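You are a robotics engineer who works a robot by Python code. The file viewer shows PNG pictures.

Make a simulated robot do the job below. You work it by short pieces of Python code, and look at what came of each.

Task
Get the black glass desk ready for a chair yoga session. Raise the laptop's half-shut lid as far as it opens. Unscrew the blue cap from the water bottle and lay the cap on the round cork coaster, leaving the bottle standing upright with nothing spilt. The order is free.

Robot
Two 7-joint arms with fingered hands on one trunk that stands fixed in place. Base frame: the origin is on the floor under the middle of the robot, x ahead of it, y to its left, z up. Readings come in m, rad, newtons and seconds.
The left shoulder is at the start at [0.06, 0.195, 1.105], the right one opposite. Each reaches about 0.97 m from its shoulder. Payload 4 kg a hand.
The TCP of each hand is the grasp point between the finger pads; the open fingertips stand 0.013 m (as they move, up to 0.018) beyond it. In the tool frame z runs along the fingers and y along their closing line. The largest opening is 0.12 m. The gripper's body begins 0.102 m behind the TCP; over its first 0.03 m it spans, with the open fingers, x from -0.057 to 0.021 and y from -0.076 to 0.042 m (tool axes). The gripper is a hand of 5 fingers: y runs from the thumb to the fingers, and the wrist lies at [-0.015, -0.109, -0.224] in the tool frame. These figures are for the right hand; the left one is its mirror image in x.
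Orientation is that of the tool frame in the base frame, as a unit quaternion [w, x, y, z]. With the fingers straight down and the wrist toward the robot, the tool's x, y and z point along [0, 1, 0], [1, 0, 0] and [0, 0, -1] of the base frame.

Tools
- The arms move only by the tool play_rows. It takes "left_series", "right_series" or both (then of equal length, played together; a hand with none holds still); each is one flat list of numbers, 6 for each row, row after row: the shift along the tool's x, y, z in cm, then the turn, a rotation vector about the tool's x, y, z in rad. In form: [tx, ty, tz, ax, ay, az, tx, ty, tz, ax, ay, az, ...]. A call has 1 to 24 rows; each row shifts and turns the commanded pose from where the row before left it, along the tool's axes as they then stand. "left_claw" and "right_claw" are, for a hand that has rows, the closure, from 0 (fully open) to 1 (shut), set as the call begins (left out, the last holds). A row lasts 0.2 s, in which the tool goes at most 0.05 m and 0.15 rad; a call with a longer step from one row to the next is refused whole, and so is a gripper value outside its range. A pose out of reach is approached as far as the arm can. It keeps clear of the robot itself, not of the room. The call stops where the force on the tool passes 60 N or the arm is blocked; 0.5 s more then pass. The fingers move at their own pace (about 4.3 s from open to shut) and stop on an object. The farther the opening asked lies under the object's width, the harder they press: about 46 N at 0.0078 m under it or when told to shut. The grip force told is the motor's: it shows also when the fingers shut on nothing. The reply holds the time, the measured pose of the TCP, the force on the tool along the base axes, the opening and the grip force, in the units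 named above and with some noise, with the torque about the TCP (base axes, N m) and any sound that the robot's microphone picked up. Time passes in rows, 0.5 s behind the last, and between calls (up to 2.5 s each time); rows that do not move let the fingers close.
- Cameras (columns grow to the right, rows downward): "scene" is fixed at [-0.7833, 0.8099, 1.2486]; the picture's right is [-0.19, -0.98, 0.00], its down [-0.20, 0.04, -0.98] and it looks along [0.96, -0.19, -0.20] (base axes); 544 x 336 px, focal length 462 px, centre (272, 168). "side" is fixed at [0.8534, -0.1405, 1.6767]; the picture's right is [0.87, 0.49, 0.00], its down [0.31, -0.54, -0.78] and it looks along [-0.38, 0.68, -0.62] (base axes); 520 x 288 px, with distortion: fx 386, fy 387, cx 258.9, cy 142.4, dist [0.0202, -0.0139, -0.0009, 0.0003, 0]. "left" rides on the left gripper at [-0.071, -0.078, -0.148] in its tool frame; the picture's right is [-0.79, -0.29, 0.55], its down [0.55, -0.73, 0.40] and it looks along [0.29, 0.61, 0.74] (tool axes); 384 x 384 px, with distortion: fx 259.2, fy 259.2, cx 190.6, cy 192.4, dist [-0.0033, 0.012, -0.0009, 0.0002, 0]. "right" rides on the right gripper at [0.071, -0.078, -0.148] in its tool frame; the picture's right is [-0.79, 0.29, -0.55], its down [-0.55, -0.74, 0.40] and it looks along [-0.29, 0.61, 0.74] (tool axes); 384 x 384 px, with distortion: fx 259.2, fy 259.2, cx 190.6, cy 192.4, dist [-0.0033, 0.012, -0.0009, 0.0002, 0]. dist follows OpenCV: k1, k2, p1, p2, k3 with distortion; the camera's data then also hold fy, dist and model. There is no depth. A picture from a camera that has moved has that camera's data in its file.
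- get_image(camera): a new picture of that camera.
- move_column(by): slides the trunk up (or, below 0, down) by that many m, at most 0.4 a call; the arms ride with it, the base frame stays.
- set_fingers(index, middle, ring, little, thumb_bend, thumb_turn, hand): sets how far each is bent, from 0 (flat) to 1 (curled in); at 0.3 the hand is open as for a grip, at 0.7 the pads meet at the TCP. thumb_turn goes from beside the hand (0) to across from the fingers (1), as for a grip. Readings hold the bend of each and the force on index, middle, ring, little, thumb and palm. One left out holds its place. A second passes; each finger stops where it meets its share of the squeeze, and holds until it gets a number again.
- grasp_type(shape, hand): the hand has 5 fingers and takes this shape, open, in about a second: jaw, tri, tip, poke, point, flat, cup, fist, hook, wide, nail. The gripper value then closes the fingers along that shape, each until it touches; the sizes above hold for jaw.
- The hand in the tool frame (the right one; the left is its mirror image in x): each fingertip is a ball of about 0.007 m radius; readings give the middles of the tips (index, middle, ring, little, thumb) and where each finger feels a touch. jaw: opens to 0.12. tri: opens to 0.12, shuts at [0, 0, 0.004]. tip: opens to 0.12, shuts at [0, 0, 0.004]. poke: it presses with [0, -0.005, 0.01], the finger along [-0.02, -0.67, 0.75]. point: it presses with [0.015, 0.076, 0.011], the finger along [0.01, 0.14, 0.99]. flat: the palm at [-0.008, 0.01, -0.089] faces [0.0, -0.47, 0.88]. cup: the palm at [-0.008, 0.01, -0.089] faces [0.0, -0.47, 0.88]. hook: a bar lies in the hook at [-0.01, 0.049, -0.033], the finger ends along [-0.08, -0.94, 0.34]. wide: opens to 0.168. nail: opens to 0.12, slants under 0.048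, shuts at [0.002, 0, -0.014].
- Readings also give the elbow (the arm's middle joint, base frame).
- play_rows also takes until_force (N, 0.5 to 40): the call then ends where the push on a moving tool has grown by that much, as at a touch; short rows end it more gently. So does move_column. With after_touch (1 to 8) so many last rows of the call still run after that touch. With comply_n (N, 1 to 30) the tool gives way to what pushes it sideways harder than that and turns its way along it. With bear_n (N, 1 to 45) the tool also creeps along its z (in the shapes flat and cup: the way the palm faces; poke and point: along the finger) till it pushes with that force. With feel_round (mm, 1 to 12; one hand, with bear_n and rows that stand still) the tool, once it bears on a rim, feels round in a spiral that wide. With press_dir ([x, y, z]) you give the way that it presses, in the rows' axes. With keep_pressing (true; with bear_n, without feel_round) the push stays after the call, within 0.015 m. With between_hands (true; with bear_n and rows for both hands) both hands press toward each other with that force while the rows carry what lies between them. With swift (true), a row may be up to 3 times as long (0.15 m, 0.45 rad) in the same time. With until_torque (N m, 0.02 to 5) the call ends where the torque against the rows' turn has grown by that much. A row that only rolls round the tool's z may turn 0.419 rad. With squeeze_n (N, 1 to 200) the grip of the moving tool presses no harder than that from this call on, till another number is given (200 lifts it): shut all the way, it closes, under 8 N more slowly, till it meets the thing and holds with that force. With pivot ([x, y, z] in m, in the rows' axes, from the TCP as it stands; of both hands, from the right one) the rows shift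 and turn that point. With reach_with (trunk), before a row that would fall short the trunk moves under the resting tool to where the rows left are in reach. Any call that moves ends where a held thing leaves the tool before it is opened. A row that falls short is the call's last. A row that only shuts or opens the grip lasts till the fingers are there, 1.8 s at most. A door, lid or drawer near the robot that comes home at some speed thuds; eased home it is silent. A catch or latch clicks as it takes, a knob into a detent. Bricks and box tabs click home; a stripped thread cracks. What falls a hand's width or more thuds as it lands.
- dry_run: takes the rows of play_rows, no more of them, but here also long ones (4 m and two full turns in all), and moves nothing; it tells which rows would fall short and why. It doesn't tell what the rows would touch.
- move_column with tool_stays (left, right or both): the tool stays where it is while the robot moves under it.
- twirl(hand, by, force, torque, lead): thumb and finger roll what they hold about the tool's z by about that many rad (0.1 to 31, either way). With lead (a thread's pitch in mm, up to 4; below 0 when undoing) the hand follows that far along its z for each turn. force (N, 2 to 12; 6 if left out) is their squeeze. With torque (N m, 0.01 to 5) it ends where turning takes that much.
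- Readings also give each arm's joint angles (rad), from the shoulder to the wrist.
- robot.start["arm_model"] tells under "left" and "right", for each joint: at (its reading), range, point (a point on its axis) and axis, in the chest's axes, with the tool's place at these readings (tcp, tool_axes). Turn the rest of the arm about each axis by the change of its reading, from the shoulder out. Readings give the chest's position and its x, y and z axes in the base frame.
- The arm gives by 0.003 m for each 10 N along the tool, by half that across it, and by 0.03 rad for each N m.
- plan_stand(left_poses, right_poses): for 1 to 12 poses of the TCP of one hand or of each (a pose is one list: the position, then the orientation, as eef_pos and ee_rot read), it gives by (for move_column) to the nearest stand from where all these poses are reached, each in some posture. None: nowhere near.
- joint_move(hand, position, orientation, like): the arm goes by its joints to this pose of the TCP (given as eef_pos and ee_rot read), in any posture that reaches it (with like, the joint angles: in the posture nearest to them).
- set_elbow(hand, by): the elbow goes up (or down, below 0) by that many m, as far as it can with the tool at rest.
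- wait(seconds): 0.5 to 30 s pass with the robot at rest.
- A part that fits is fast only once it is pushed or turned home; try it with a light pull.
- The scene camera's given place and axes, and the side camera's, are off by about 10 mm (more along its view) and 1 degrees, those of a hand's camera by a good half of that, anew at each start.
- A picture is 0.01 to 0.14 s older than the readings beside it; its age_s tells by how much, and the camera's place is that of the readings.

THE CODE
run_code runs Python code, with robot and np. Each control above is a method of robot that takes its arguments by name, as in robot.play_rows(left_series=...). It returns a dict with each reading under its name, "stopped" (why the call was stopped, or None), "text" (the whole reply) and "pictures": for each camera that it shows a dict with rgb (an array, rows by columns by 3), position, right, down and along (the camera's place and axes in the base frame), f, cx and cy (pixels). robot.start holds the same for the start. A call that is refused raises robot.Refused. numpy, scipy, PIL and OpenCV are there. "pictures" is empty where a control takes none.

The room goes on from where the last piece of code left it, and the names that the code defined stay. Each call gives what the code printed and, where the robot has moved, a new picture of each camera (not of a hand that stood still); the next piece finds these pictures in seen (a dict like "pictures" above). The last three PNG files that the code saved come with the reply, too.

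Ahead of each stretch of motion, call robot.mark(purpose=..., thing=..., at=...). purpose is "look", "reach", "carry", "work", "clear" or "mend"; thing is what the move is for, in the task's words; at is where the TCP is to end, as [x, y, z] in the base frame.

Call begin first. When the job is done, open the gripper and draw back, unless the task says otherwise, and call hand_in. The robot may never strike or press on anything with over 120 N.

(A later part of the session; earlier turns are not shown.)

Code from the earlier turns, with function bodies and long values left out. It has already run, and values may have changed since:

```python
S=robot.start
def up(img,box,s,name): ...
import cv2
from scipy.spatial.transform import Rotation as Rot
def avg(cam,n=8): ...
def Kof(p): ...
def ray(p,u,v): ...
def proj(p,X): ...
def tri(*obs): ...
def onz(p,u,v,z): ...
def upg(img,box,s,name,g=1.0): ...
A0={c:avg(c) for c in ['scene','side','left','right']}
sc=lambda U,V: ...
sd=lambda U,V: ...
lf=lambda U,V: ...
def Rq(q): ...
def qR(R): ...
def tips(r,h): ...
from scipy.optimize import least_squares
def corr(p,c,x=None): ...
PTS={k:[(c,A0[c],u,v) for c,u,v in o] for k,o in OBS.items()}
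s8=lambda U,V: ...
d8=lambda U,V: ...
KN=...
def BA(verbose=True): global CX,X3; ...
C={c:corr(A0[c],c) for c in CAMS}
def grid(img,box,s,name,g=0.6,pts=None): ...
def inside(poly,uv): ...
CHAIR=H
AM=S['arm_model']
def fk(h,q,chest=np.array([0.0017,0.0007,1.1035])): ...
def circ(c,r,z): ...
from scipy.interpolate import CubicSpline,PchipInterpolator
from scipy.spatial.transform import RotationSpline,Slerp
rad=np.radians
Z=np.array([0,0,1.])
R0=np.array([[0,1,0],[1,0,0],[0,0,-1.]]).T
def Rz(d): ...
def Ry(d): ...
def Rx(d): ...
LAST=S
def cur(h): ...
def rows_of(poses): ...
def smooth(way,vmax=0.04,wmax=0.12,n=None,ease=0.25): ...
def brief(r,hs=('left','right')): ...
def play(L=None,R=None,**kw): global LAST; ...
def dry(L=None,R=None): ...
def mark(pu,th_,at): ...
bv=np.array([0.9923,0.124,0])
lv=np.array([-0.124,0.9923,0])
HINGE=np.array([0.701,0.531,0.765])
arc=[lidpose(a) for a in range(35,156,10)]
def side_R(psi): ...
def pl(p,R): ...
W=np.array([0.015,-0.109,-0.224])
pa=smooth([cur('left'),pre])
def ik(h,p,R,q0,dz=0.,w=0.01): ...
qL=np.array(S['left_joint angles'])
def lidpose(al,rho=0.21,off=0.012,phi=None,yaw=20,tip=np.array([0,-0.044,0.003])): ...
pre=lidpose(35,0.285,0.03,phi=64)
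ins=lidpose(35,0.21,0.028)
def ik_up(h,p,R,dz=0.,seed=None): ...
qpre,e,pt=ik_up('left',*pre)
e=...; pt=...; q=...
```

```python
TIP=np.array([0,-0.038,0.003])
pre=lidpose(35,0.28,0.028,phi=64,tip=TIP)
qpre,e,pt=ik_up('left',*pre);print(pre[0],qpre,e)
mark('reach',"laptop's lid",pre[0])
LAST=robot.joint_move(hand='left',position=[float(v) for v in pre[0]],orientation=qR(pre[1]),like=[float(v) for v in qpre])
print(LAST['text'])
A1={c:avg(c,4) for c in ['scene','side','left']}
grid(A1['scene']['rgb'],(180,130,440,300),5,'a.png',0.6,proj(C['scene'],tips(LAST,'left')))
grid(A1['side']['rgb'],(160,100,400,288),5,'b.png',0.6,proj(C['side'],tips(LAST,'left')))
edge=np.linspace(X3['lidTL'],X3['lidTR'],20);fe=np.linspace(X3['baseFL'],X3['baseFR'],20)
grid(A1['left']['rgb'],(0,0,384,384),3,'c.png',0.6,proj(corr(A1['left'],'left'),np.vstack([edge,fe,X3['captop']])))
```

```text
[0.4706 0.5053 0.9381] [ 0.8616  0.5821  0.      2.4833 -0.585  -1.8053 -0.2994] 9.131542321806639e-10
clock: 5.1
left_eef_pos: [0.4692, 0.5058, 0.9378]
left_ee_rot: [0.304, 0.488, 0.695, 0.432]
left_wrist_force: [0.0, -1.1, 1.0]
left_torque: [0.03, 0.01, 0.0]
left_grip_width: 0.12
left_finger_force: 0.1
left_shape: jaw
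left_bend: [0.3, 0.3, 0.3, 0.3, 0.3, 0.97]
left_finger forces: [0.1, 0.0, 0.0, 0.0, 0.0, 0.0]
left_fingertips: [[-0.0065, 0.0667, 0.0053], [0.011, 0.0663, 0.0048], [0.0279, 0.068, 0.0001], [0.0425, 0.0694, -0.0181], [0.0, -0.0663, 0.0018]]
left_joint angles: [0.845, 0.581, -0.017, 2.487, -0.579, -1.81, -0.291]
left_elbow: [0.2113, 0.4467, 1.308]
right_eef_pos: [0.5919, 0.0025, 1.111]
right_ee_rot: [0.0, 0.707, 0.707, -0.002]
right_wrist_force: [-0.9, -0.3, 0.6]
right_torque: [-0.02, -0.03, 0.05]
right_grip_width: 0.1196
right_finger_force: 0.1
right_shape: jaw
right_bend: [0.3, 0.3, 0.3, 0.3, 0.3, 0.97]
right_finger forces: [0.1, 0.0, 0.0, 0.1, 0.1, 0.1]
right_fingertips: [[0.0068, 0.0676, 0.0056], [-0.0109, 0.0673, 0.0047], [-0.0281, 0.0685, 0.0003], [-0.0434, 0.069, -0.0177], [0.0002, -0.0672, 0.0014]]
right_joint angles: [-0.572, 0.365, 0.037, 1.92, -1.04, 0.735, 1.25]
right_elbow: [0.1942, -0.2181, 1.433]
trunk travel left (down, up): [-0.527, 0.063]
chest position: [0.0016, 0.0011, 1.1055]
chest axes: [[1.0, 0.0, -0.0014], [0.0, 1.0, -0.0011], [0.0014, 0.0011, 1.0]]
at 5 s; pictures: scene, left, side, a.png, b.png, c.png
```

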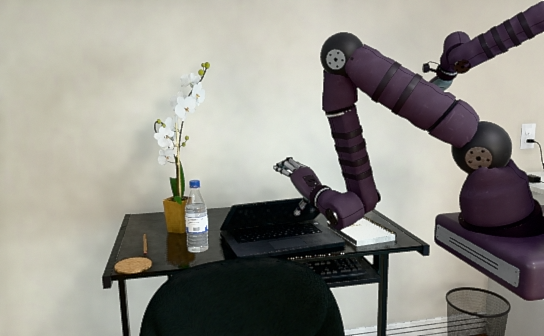

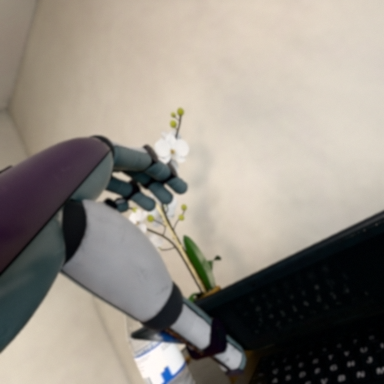

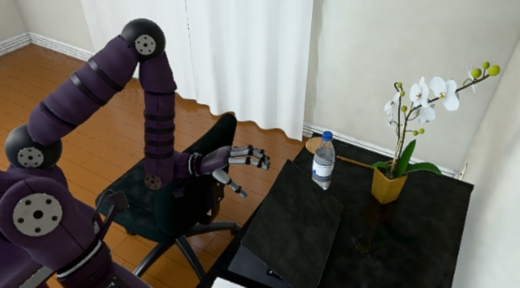

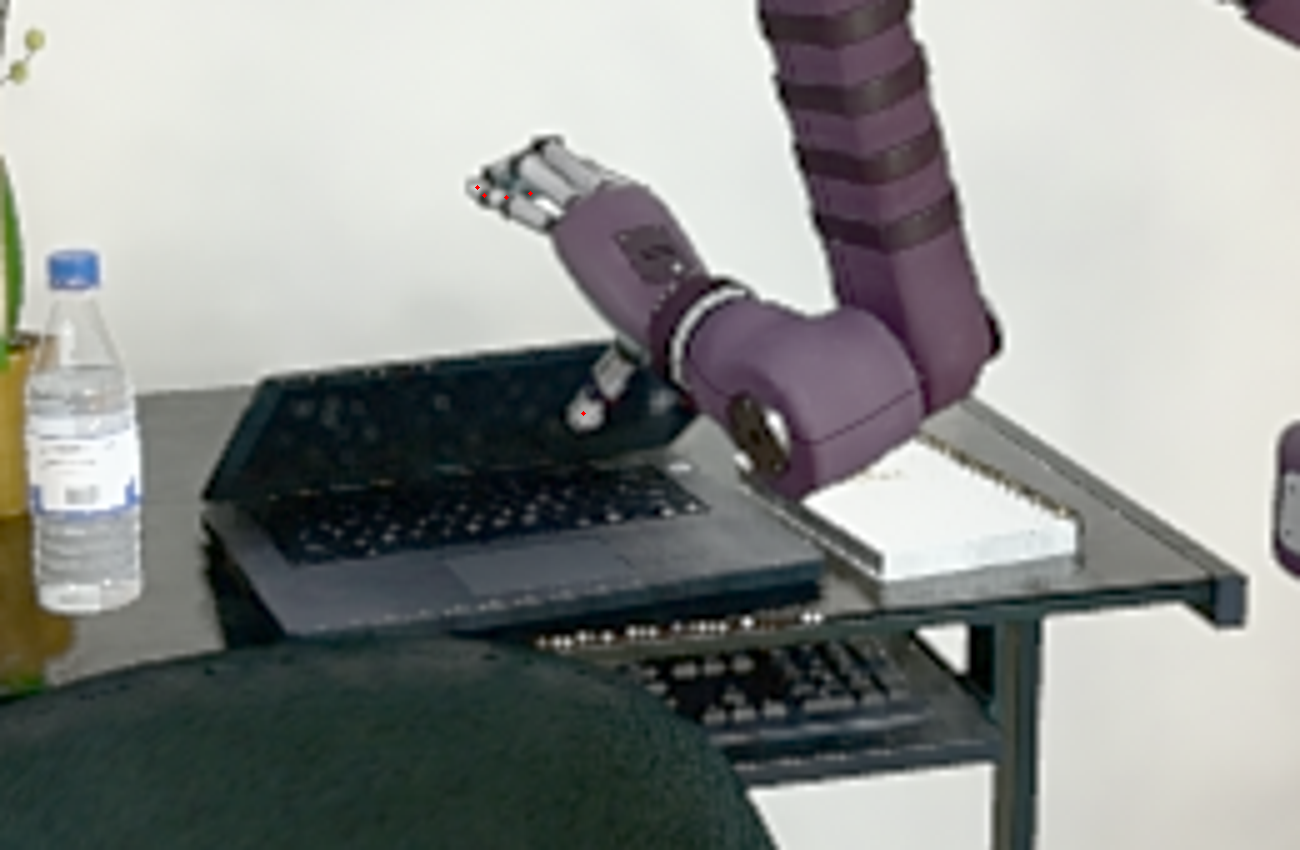

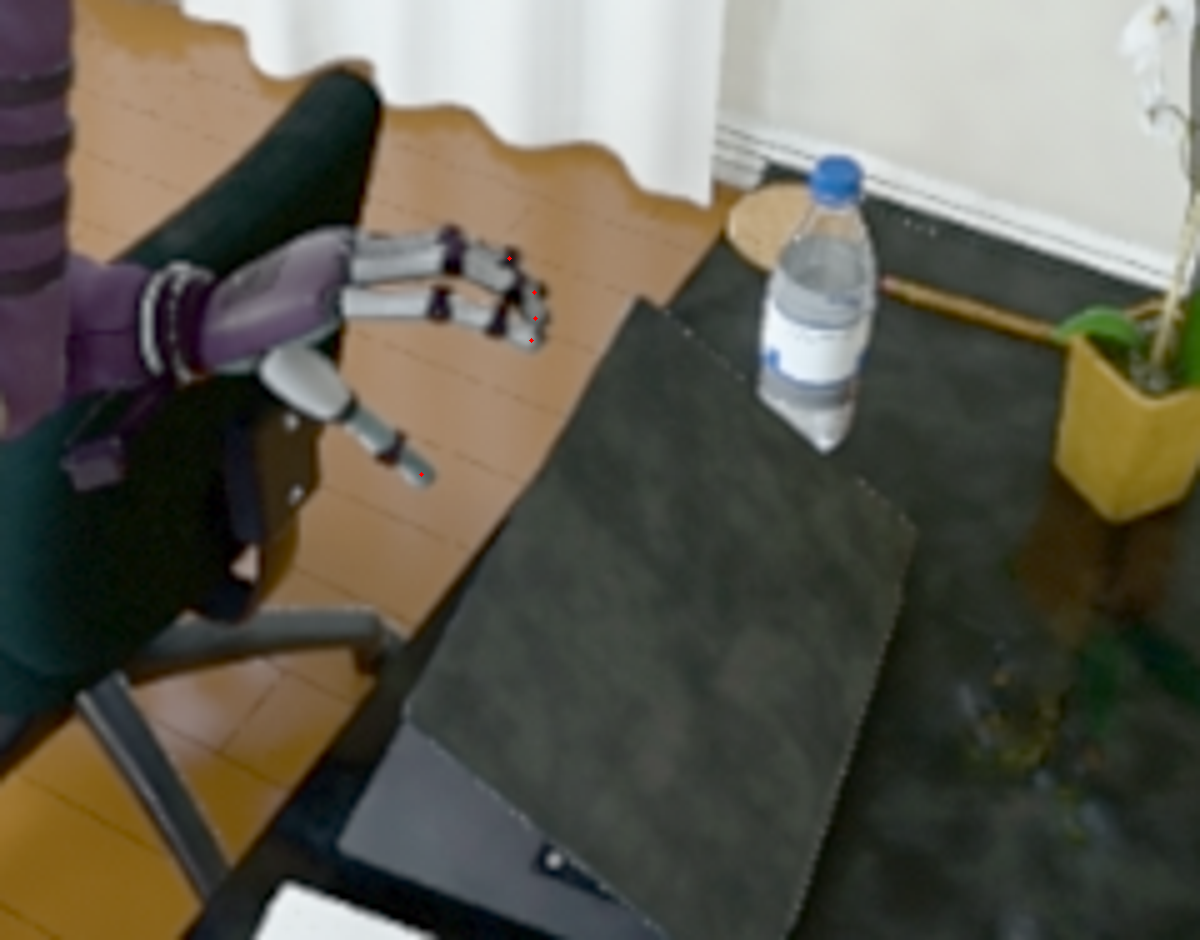

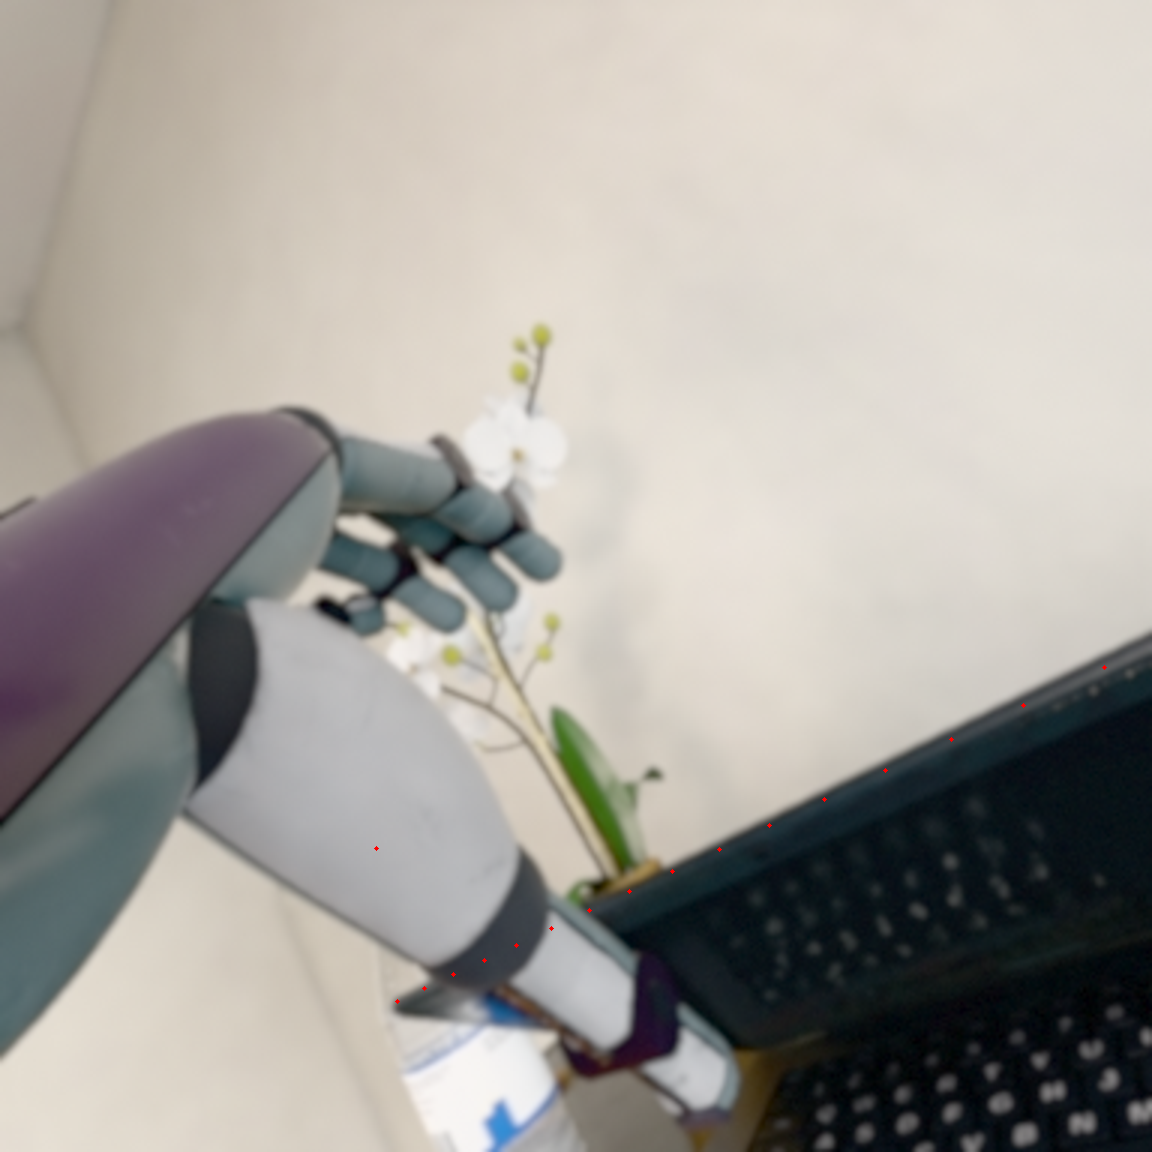

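```python
tl=tips(LAST,'left')
KN+=[(tl[4],('scene',A1['scene'],180+585/5,130+414/5)),(tl[4],('side',A1['side'],160+422/5,100+475/5)),(tl[0],('side',A1['side'],160+532/5,100+340/5))]
PTS['lidTL'].append(('left',A1['left'],396/3,1001/3))
PTS['bud']=[('scene',A0['scene'],621/3,196/3),('side',A0['side'],1484/3,211/3),('left',A1['left'],541/3,335/3)]
PTS['bud2']=[('scene',A0['scene'],560/3,414/3),('side',A0['side'],1265/3,394/3),('left',A1['left'],552/3,621/3)]
def axes_(h,q):
    m=AM[h];R=np.eye(3);out=[]
    for i in range(7):
        a=np.array(m['axis'][i]);a=a/np.linalg.norm(a);out.append(R@a);R=R@Rot.from_rotvec(a*(q[i]-m['at'][i])).as_matrix()
    return np.array(out)
q=np.array(LAST['left_joint angles']);_,_,pt=fk('left',q);ax=axes_('left',q)
print(pt[5],ax[5],[(s,((proj(C['scene'],pt[5]+s*ax[5])[0]-[180,130])*5).round()) for s in (-.08,-.06,0,.06,.08,.1)])
def clear_chair(q,dz=0):
    _,_,pt=fk('left',q,np.array([0.0017,0.0007,1.1035+dz]));a=axes_('left',q)[5]
    D=CHAIR-pt[5];s=D@a;r=np.linalg.norm(D-np.outer(s,a),axis=1)
    d=np.hypot(np.maximum(abs(s)-.08,0),np.maximum(r-.045,0)).min()
    low=pt[5][2]-.08*abs(a[2])-.045*np.sqrt(1-a[2]**2)
    fa=min(np.linalg.norm(CHAIR-x,axis=1).min() for x in np.vstack([np.linspace(pt[3],pt[5],8),np.linspace(pt[1],pt[3],8)]))-.06
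    return round(d,3),round(low,3),round(fa,3)
def lp(al,rho=0.21,off=0.012): return lidpose(al,rho,off,phi=65-0.17*(al-35),tip=TIP)
for p,R in [lp(35,0.21,0.024)]+[lp(a) for a in range(35,70,10)]:
    q,e,pt=ik('left',p,R,q);print(q.round(2),clear_chair(q))
```

```text
[0.2308 0.4336 0.9394] [-0.277   0.9181 -0.2834] [(-0.08, array([944., 336.])), (-0.06, array([913., 352.])), (0, array([819., 403.])), (0.06, array([720., 456.])), (0.08, array([686., 474.])), (0.1, array([652., 493.]))]
[ 0.81  0.74  0.04  2.28 -0.52 -1.77 -0.31] (np.float64(0.044), np.float64(0.831), np.float64(0.074))
[ 0.8   0.71  0.05  2.28 -0.5  -1.74 -0.3 ] (np.float64(0.054), np.float64(0.841), np.float64(0.083))
[ 0.76  0.62  0.08  2.27 -0.42 -1.61 -0.28] (np.float64(0.09), np.float64(0.879), np.float64(0.118))
[ 0.72  0.56  0.11  2.23 -0.36 -1.47 -0.27] (np.float64(0.124), np.float64(0.912), np.float64(0.152))
[ 0.68  0.52  0.13  2.15 -0.3  -1.33 -0.26] (np.float64(0.157), np.float64(0.939), np.float64(0.181))
at 5 s; pictures: none, as the robot has not moved
```

```python
ins=lp(35,0.21,0.022)
mark('reach',"laptop's lid",ins[0])
r=play(L=smooth([cur('left'),ins],n=9),left_claw=0.48);brief(r,['left'])
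F0=np.array(r['left_wrist_force'])
if r['stopped'] is None and np.linalg.norm(F0)<3:
    TIP=np.array(r['left_fingertips'][4]) if abs(r['left_fingertips'][4][1]+0.038)<0.004 else TIP
    path=[cur('left'),lp(35,0.21,0.019),lp(35,0.21,0.015)]+[lp(a) for a in (35.3,36.6,38.3,40.5,43,46,49.5,53,56,58.5,60)]
    mark('work',"laptop's lid",path[-1][0])
    r=play(L=path);brief(r,['left'])
A2={c:avg(c,4) for c in ['scene','side','left']}
def lidpts(al):
    d=-np.cos(rad(al))*bv+np.sin(rad(al))*Z
    return np.array([HINGE+0.232*d+s*lv for s in np.linspace(-.168,.168,7)]+[X3['baseFL'],X3['baseFR'],X3['hingeL']])
def showlid(A,al):
    grid(A['scene']['rgb'],(180,120,440,290),5,'a.png',0.6,proj(C['scene'],lidpts(al)))
    grid(A['side']['rgb'],(190,80,470,288),5,'b.png',0.6,proj(C['side'],lidpts(al)))
    grid(A['left']['rgb'],(0,0,384,384),2,'c.png',0.6)
showlid(A2,60)
```

```text
t 7.5 stopped None
  left {'eef_pos': [0.532, 0.5136, 0.9029], 'ee_rot': [0.307, 0.485, 0.69, 0.441], 'wrist_force': [-0.6, 0.4, 0.2], 'torque': [0.04, 0.01, -0.04], 'grip_width': 0.06, 'finger_force': 0.1, 'bend': [0.49, 0.49, 0.49, 0.49, 0.5, 1.0], 'finger forces': [0.0, 0.0, 0.0, 0.0, 0.0, 0.1], 'fingertips': [[-0.0062, 0.0385, 0.0051], [0.0115, 0.0372, 0.0047], [0.0273, 0.0395, 0.0002], [0.0418, 0.0403, -0.0152], [0.0004, -0.0393, 0.0044]], 'joint angles': [0.805, 0.735, 0.042, 2.285, -0.51, -1.768, -0.312], 'elbow': [0.2446, 0.4501, 1.2622]}
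   {"left joints allow a turn about the tool's z of": [4.538, -5.76], 'chest position': [0.0018, 0.0011, 1.1055]} | clock: 7.5 | chest axes: [[1.0, 0.0, -0.0016], [0.0, 1.0, -0.0012], [0.0016, 0.0012, 1.0]]
t 10.7 stopped None
  left {'eef_pos': [0.5992, 0.5193, 0.9785], 'ee_rot': [0.289, 0.493, 0.708, 0.415], 'wrist_force': [-2.8, -0.1, -2.5], 'torque': [0.0, 0.06, -0.02], 'grip_width': 0.0615, 'finger_force': 0.0, 'bend': [0.49, 0.49, 0.49, 0.49, 0.49, 1.0], 'finger forces': [0.1, 0.0, 0.0, 0.0, 3.2, 0.1], 'fingertips': [[-0.0062, 0.0385, 0.0051], [0.0115, 0.0372, 0.0047], [0.0273, 0.0395, 0.0002], [0.0418, 0.0403, -0.0152], [0.0004, -0.0384, 0.0039]], 'touch': [None, None, None, None, [-0.0012, -0.033, 0.0065]], 'joint angles': [0.689, 0.525, 0.113, 2.206, -0.314, -1.412, -0.267], 'elbow': [0.2236, 0.4163, 1.3304]}
   {"left joints allow a turn about the tool's z of": [5.236, -6.283], 'chest position': [0.0018, 0.0012, 1.1055]} | clock: 10.7 | chest axes: [[1.0, 0.0, -0.0016], [0.0, 1.0, -0.0012], [0.0016, 0.0012, 1.0]]
at 11 s; pictures: scene, left, side, a.png, b.png, c.png
```

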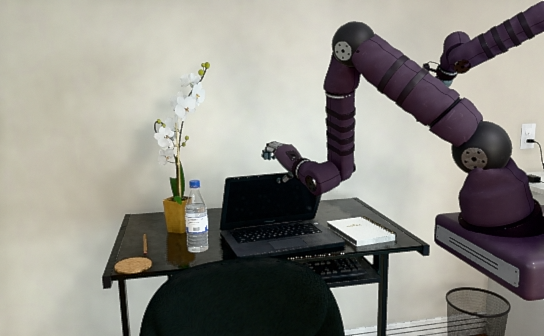

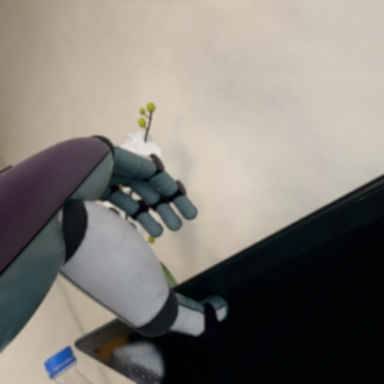

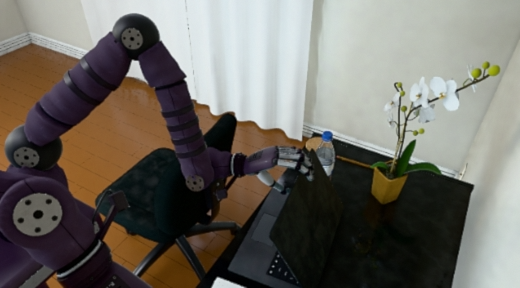

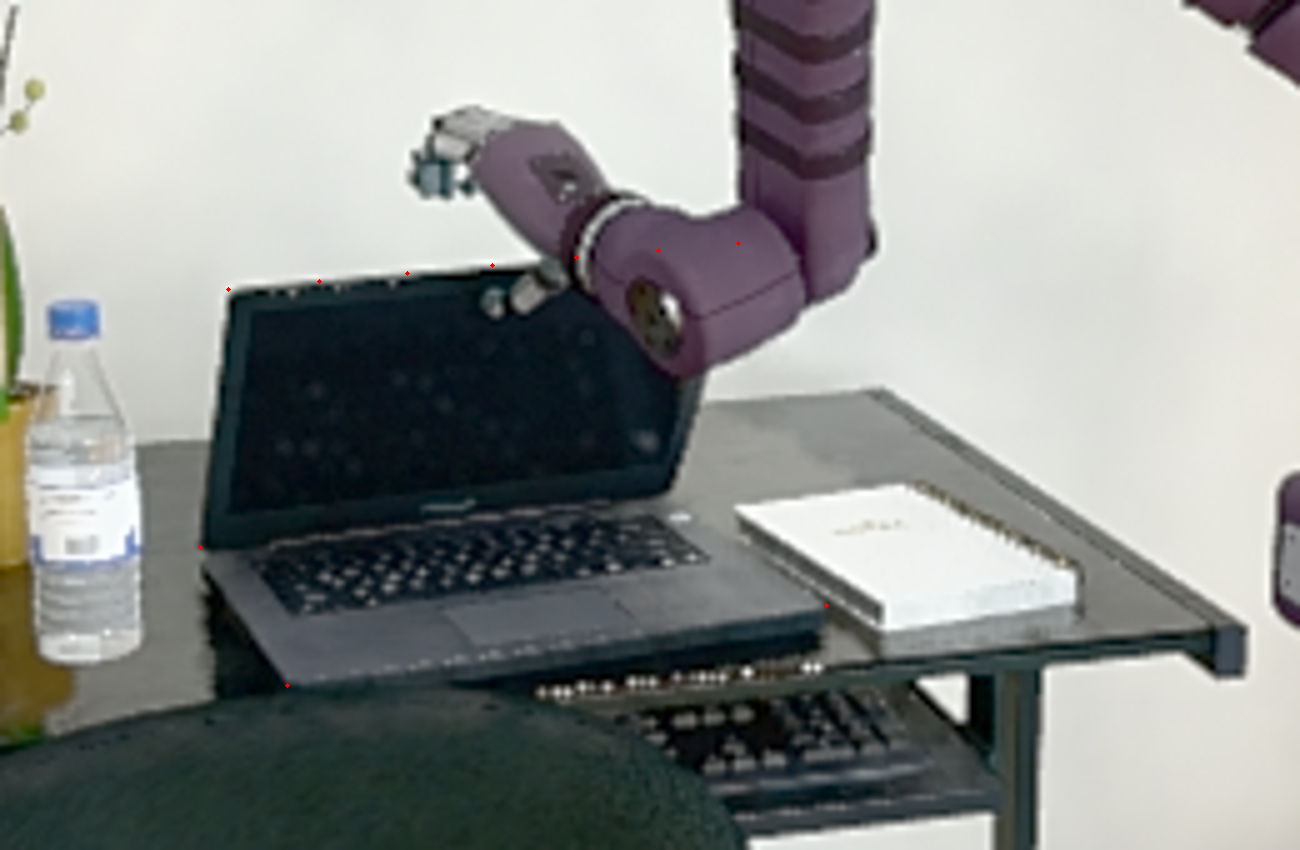

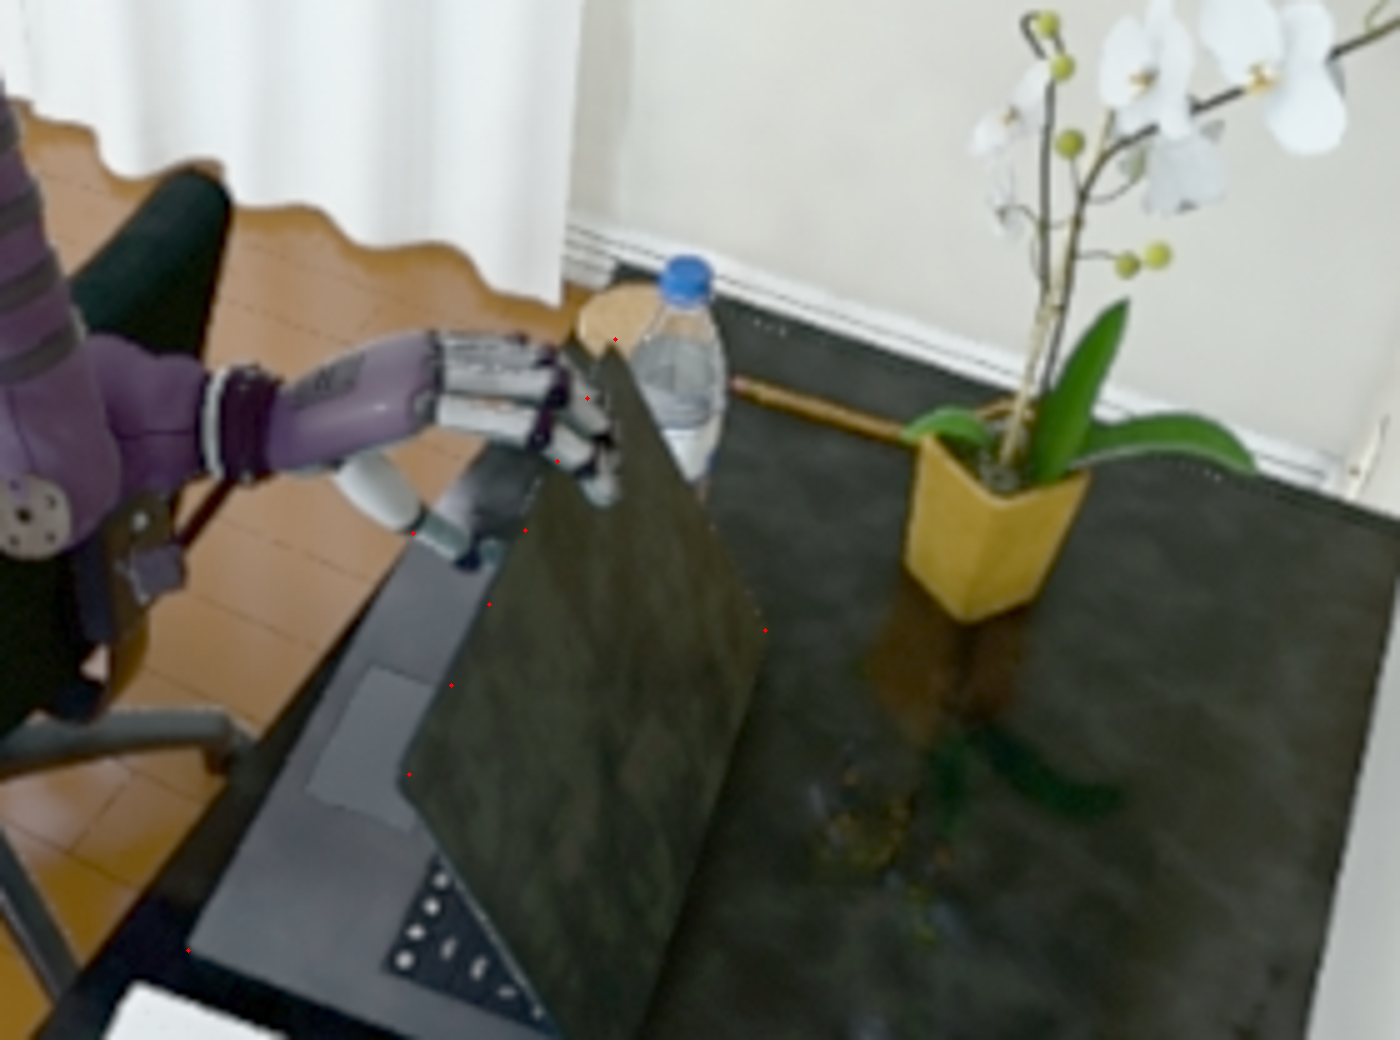

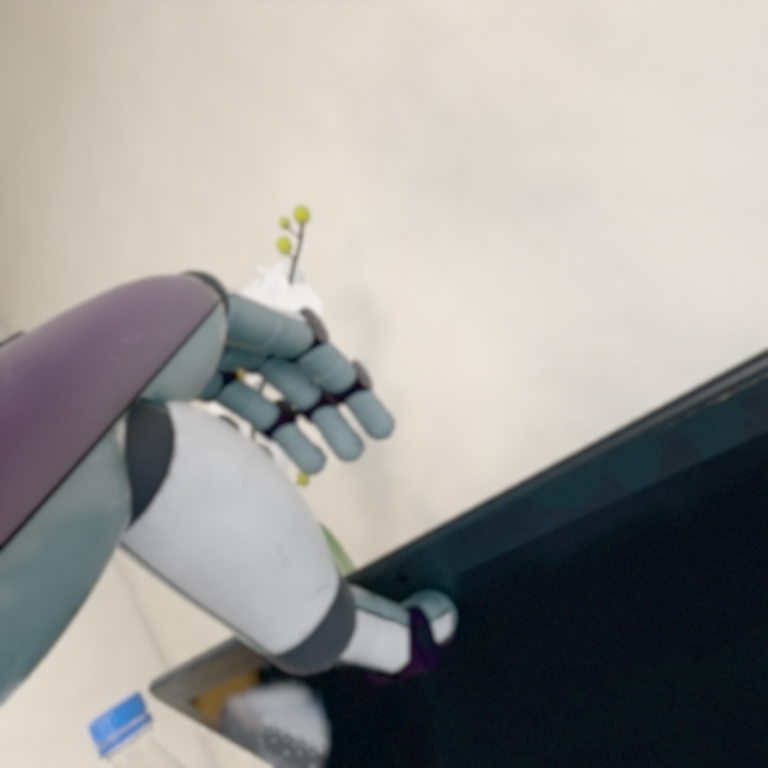

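```python
path=[cur('left')]+[lp(a) for a in (61.5,64.5,68.5,73,77.5,82,86.5,91,95.5,99.5,103,105)]
mark('work',"laptop's lid",lp(135)[0])
r=play(L=path);brief(r,['left'])
A3={c:avg(c,4) for c in ['scene','side','left']}
showlid(A3,105)
```

```text
t 13.7 stopped None
  left {'eef_pos': [0.7647, 0.544, 1.0044], 'ee_rot': [0.256, 0.512, 0.734, 0.365], 'wrist_force': [-2.2, 1.4, -0.7], 'torque': [-0.01, 0.12, -0.06], 'grip_width': 0.0613, 'finger_force': 0.0, 'bend': [0.49, 0.49, 0.49, 0.49, 0.49, 1.0], 'finger forces': [0.0, 0.0, 0.0, 0.1, 2.0, 0.1], 'fingertips': [[-0.0062, 0.0385, 0.0051], [0.0115, 0.0372, 0.0047], [0.0273, 0.0395, 0.0002], [0.0418, 0.0403, -0.0152], [0.001, -0.0385, 0.0045]], 'touch': [None, None, None, None, [-0.0028, -0.0418, 0.0122]], 'joint angles': [0.541, 0.663, 0.164, 1.639, -0.124, -0.841, -0.337], 'elbow': [0.2757, 0.3993, 1.3024]}
   {"left joints allow a turn about the tool's z of": [5.411, -6.283], 'chest position': [0.0022, 0.0014, 1.1049]} | clock: 13.7 | chest axes: [[1.0, 0.0, -0.0019], [0.0, 1.0, -0.0012], [0.0019, 0.0012, 1.0]]
at 14 s; pictures: scene, left, side, a.png, b.png, c.png
```

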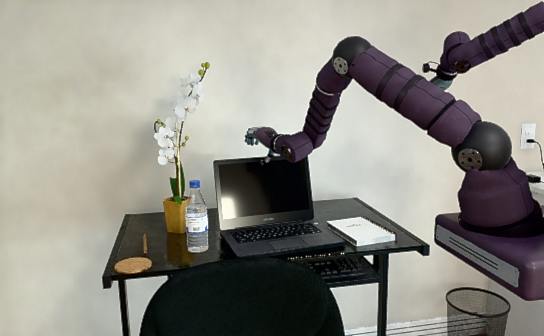

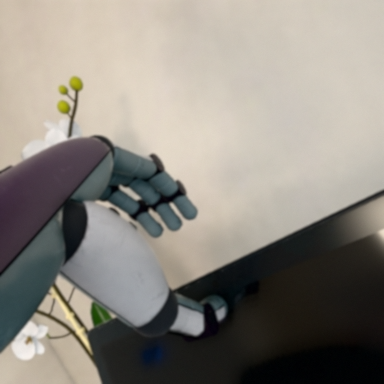

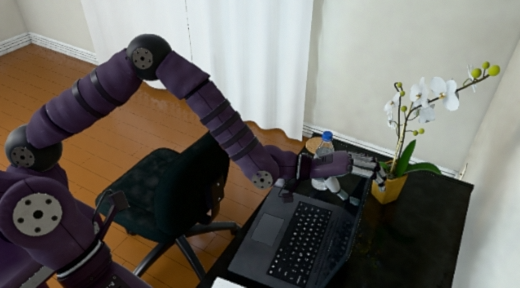

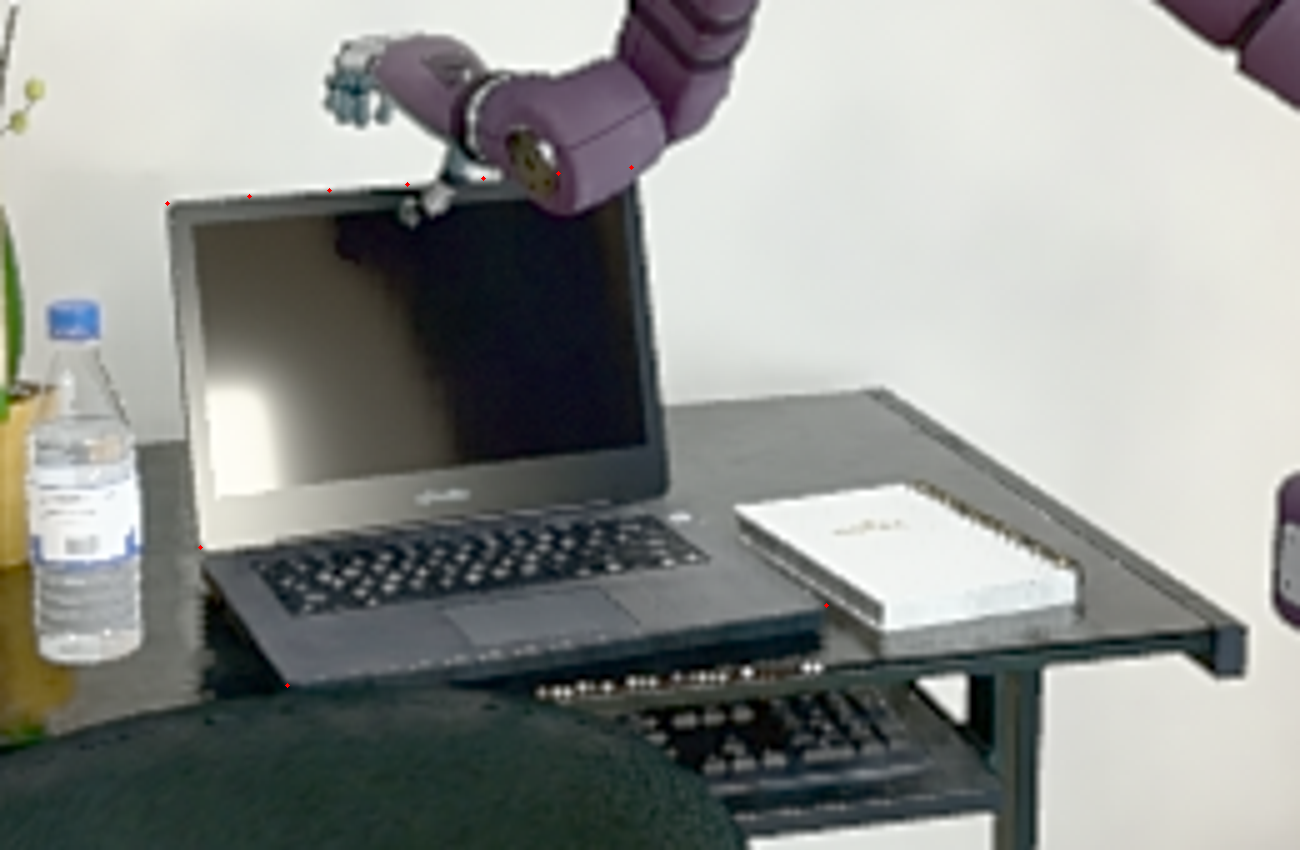

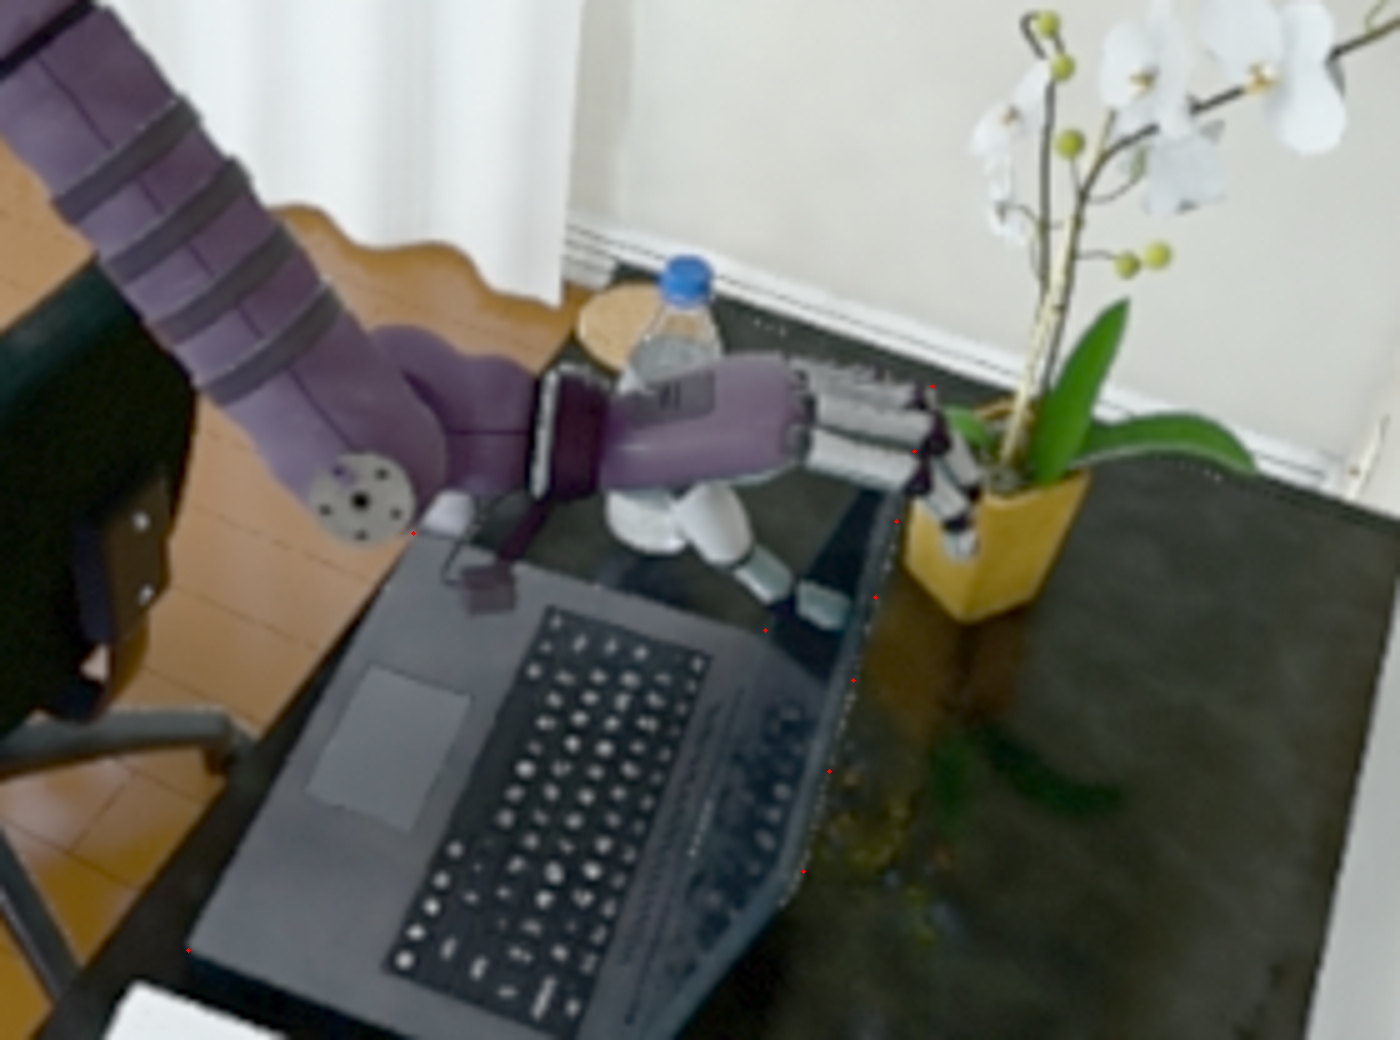

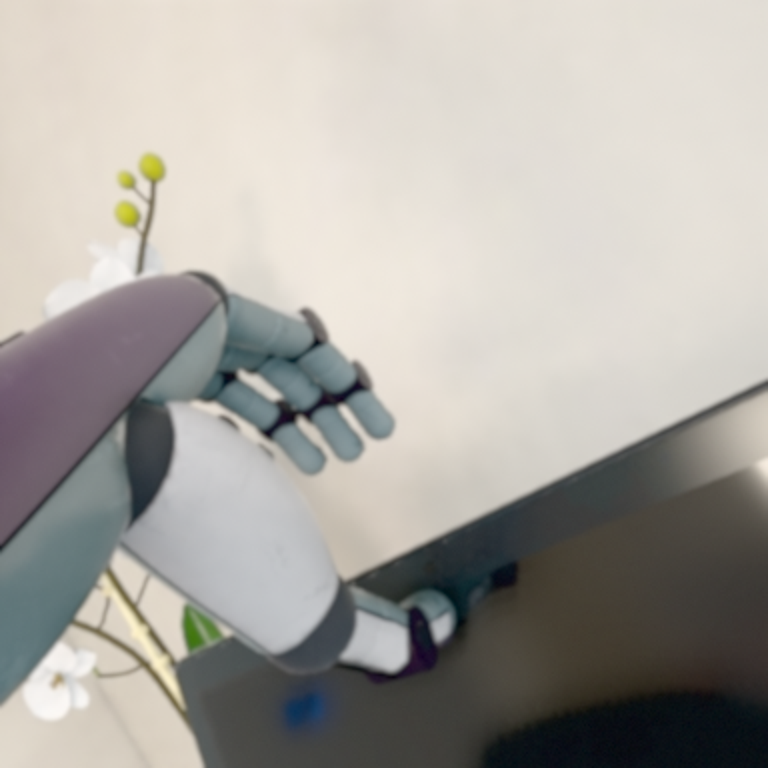

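```python
def base_shift():
    a=avg('scene',3)['rgb'].mean(2)[222:256,228:335].astype(np.float32);b=A3['scene']['rgb'].mean(2)[222:256,228:335].astype(np.float32)
    a=np.minimum(a,70)[6:30,10:95];b=np.minimum(b,70)[6:30,10:95]
    Wm=np.eye(2,3,dtype=np.float32)
    try: cv2.findTransformECC(b,a,Wm,cv2.MOTION_TRANSLATION);return Wm[:,2]
    except Exception: return np.array([9,9.])
def lid_angle():
    t=tips(LAST,'left')[4]-HINGE;return np.degrees(np.arctan2(t[2],-t@bv))+3.3
a0=105
for a1 in (125,139):
    path=[cur('left')]+[lp(a) for a in np.linspace(a0,a1,int((a1-a0)/1.25)+1)[1:]]
    r=play(L=path,until_force=1.8);brief(r,['left']);bs=base_shift();print('angle',lid_angle(),'base shift',bs)
    a0=a1
    if r['stopped'] or np.linalg.norm(bs)>0.5 or r['left_finger forces'][4]>2.8: break
A4={c:avg(c,4) for c in ['scene','side','left']}
showlid(A4,lid_angle())
```

```text
t 17.6 stopped None
  left {'eef_pos': [0.8301, 0.5519, 0.9783], 'ee_rot': [0.244, 0.521, 0.741, 0.347], 'wrist_force': [-1.6, -0.6, 0.4], 'torque': [-0.05, 0.06, 0.0], 'grip_width': 0.0626, 'finger_force': 0.2, 'bend': [0.49, 0.49, 0.49, 0.49, 0.49, 1.0], 'finger forces': [0.1, 0.0, 0.0, 0.1, 1.3, 0.0], 'fingertips': [[-0.0062, 0.0385, 0.0051], [0.0115, 0.0372, 0.0047], [0.0273, 0.0395, 0.0002], [0.0418, 0.0403, -0.0152], [0.0003, -0.0385, 0.0036]], 'touch': [None, None, None, None, [-0.0039, -0.0426, 0.0113]], 'joint angles': [0.489, 0.852, 0.152, 1.311, -0.094, -0.653, -0.363], 'elbow': [0.3188, 0.388, 1.253]}
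   {"left joints allow a turn about the tool's z of": [1.745, -2.094], 'chest position': [0.0025, 0.0013, 1.1049]} | clock: 17.6 | chest axes: [[1.0, 0.0, -0.0021], [0.0, 1.0, -0.0011], [0.0021, 0.0011, 1.0]]
angle 124.3623386786445 base shift [ 0.0036 -0.2493]
t 19.4 stopped stopped in row 7 (left hand): the force on the tool changed by as much as was asked; the commanded pose now lies on the row's line, as far along as the tool got
  left {'eef_pos': [0.8496, 0.5531, 0.9645], 'ee_rot': [0.236, 0.524, 0.747, 0.335], 'wrist_force': [-2.3, 0.1, 2.5], 'torque': [0.03, 0.12, -0.05], 'grip_width': 0.0634, 'finger_force': 0.1, 'bend': [0.49, 0.49, 0.49, 0.49, 0.48, 1.0], 'finger forces': [0.0, 0.1, 0.0, 0.0, 3.2, 0.0], 'fingertips': [[-0.0062, 0.0385, 0.0051], [0.0115, 0.0372, 0.0047], [0.0273, 0.0395, 0.0002], [0.0418, 0.0403, -0.0152], [0.0003, -0.0385, 0.0036]], 'touch': [None, None, None, None, [-0.0041, -0.0433, 0.0122]], 'joint angles': [0.464, 0.92, 0.136, 1.19, -0.059, -0.572, -0.384], 'elbow': [0.3328, 0.3816, 1.2344]}
   {"left joints allow a turn about the tool's z of": [1.396, -1.745], 'chest position': [0.0023, 0.0012, 1.1049], 'stopped in row 7 (left hand)': "the force on the tool changed by as much as was asked; the commanded pose now lies on the row's line, as far along as the tool got"} | clock: 19.4 | stopped in row 7 (left hand): the force on the tool changed by as much as was asked; the commanded pose now lies on the row's line, as far along as the tool got
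angle 130.51015659438747 base shift [ 0.0158 -0.3764]
at 19 s; pictures: scene, left, side, a.png, b.png, c.png
```

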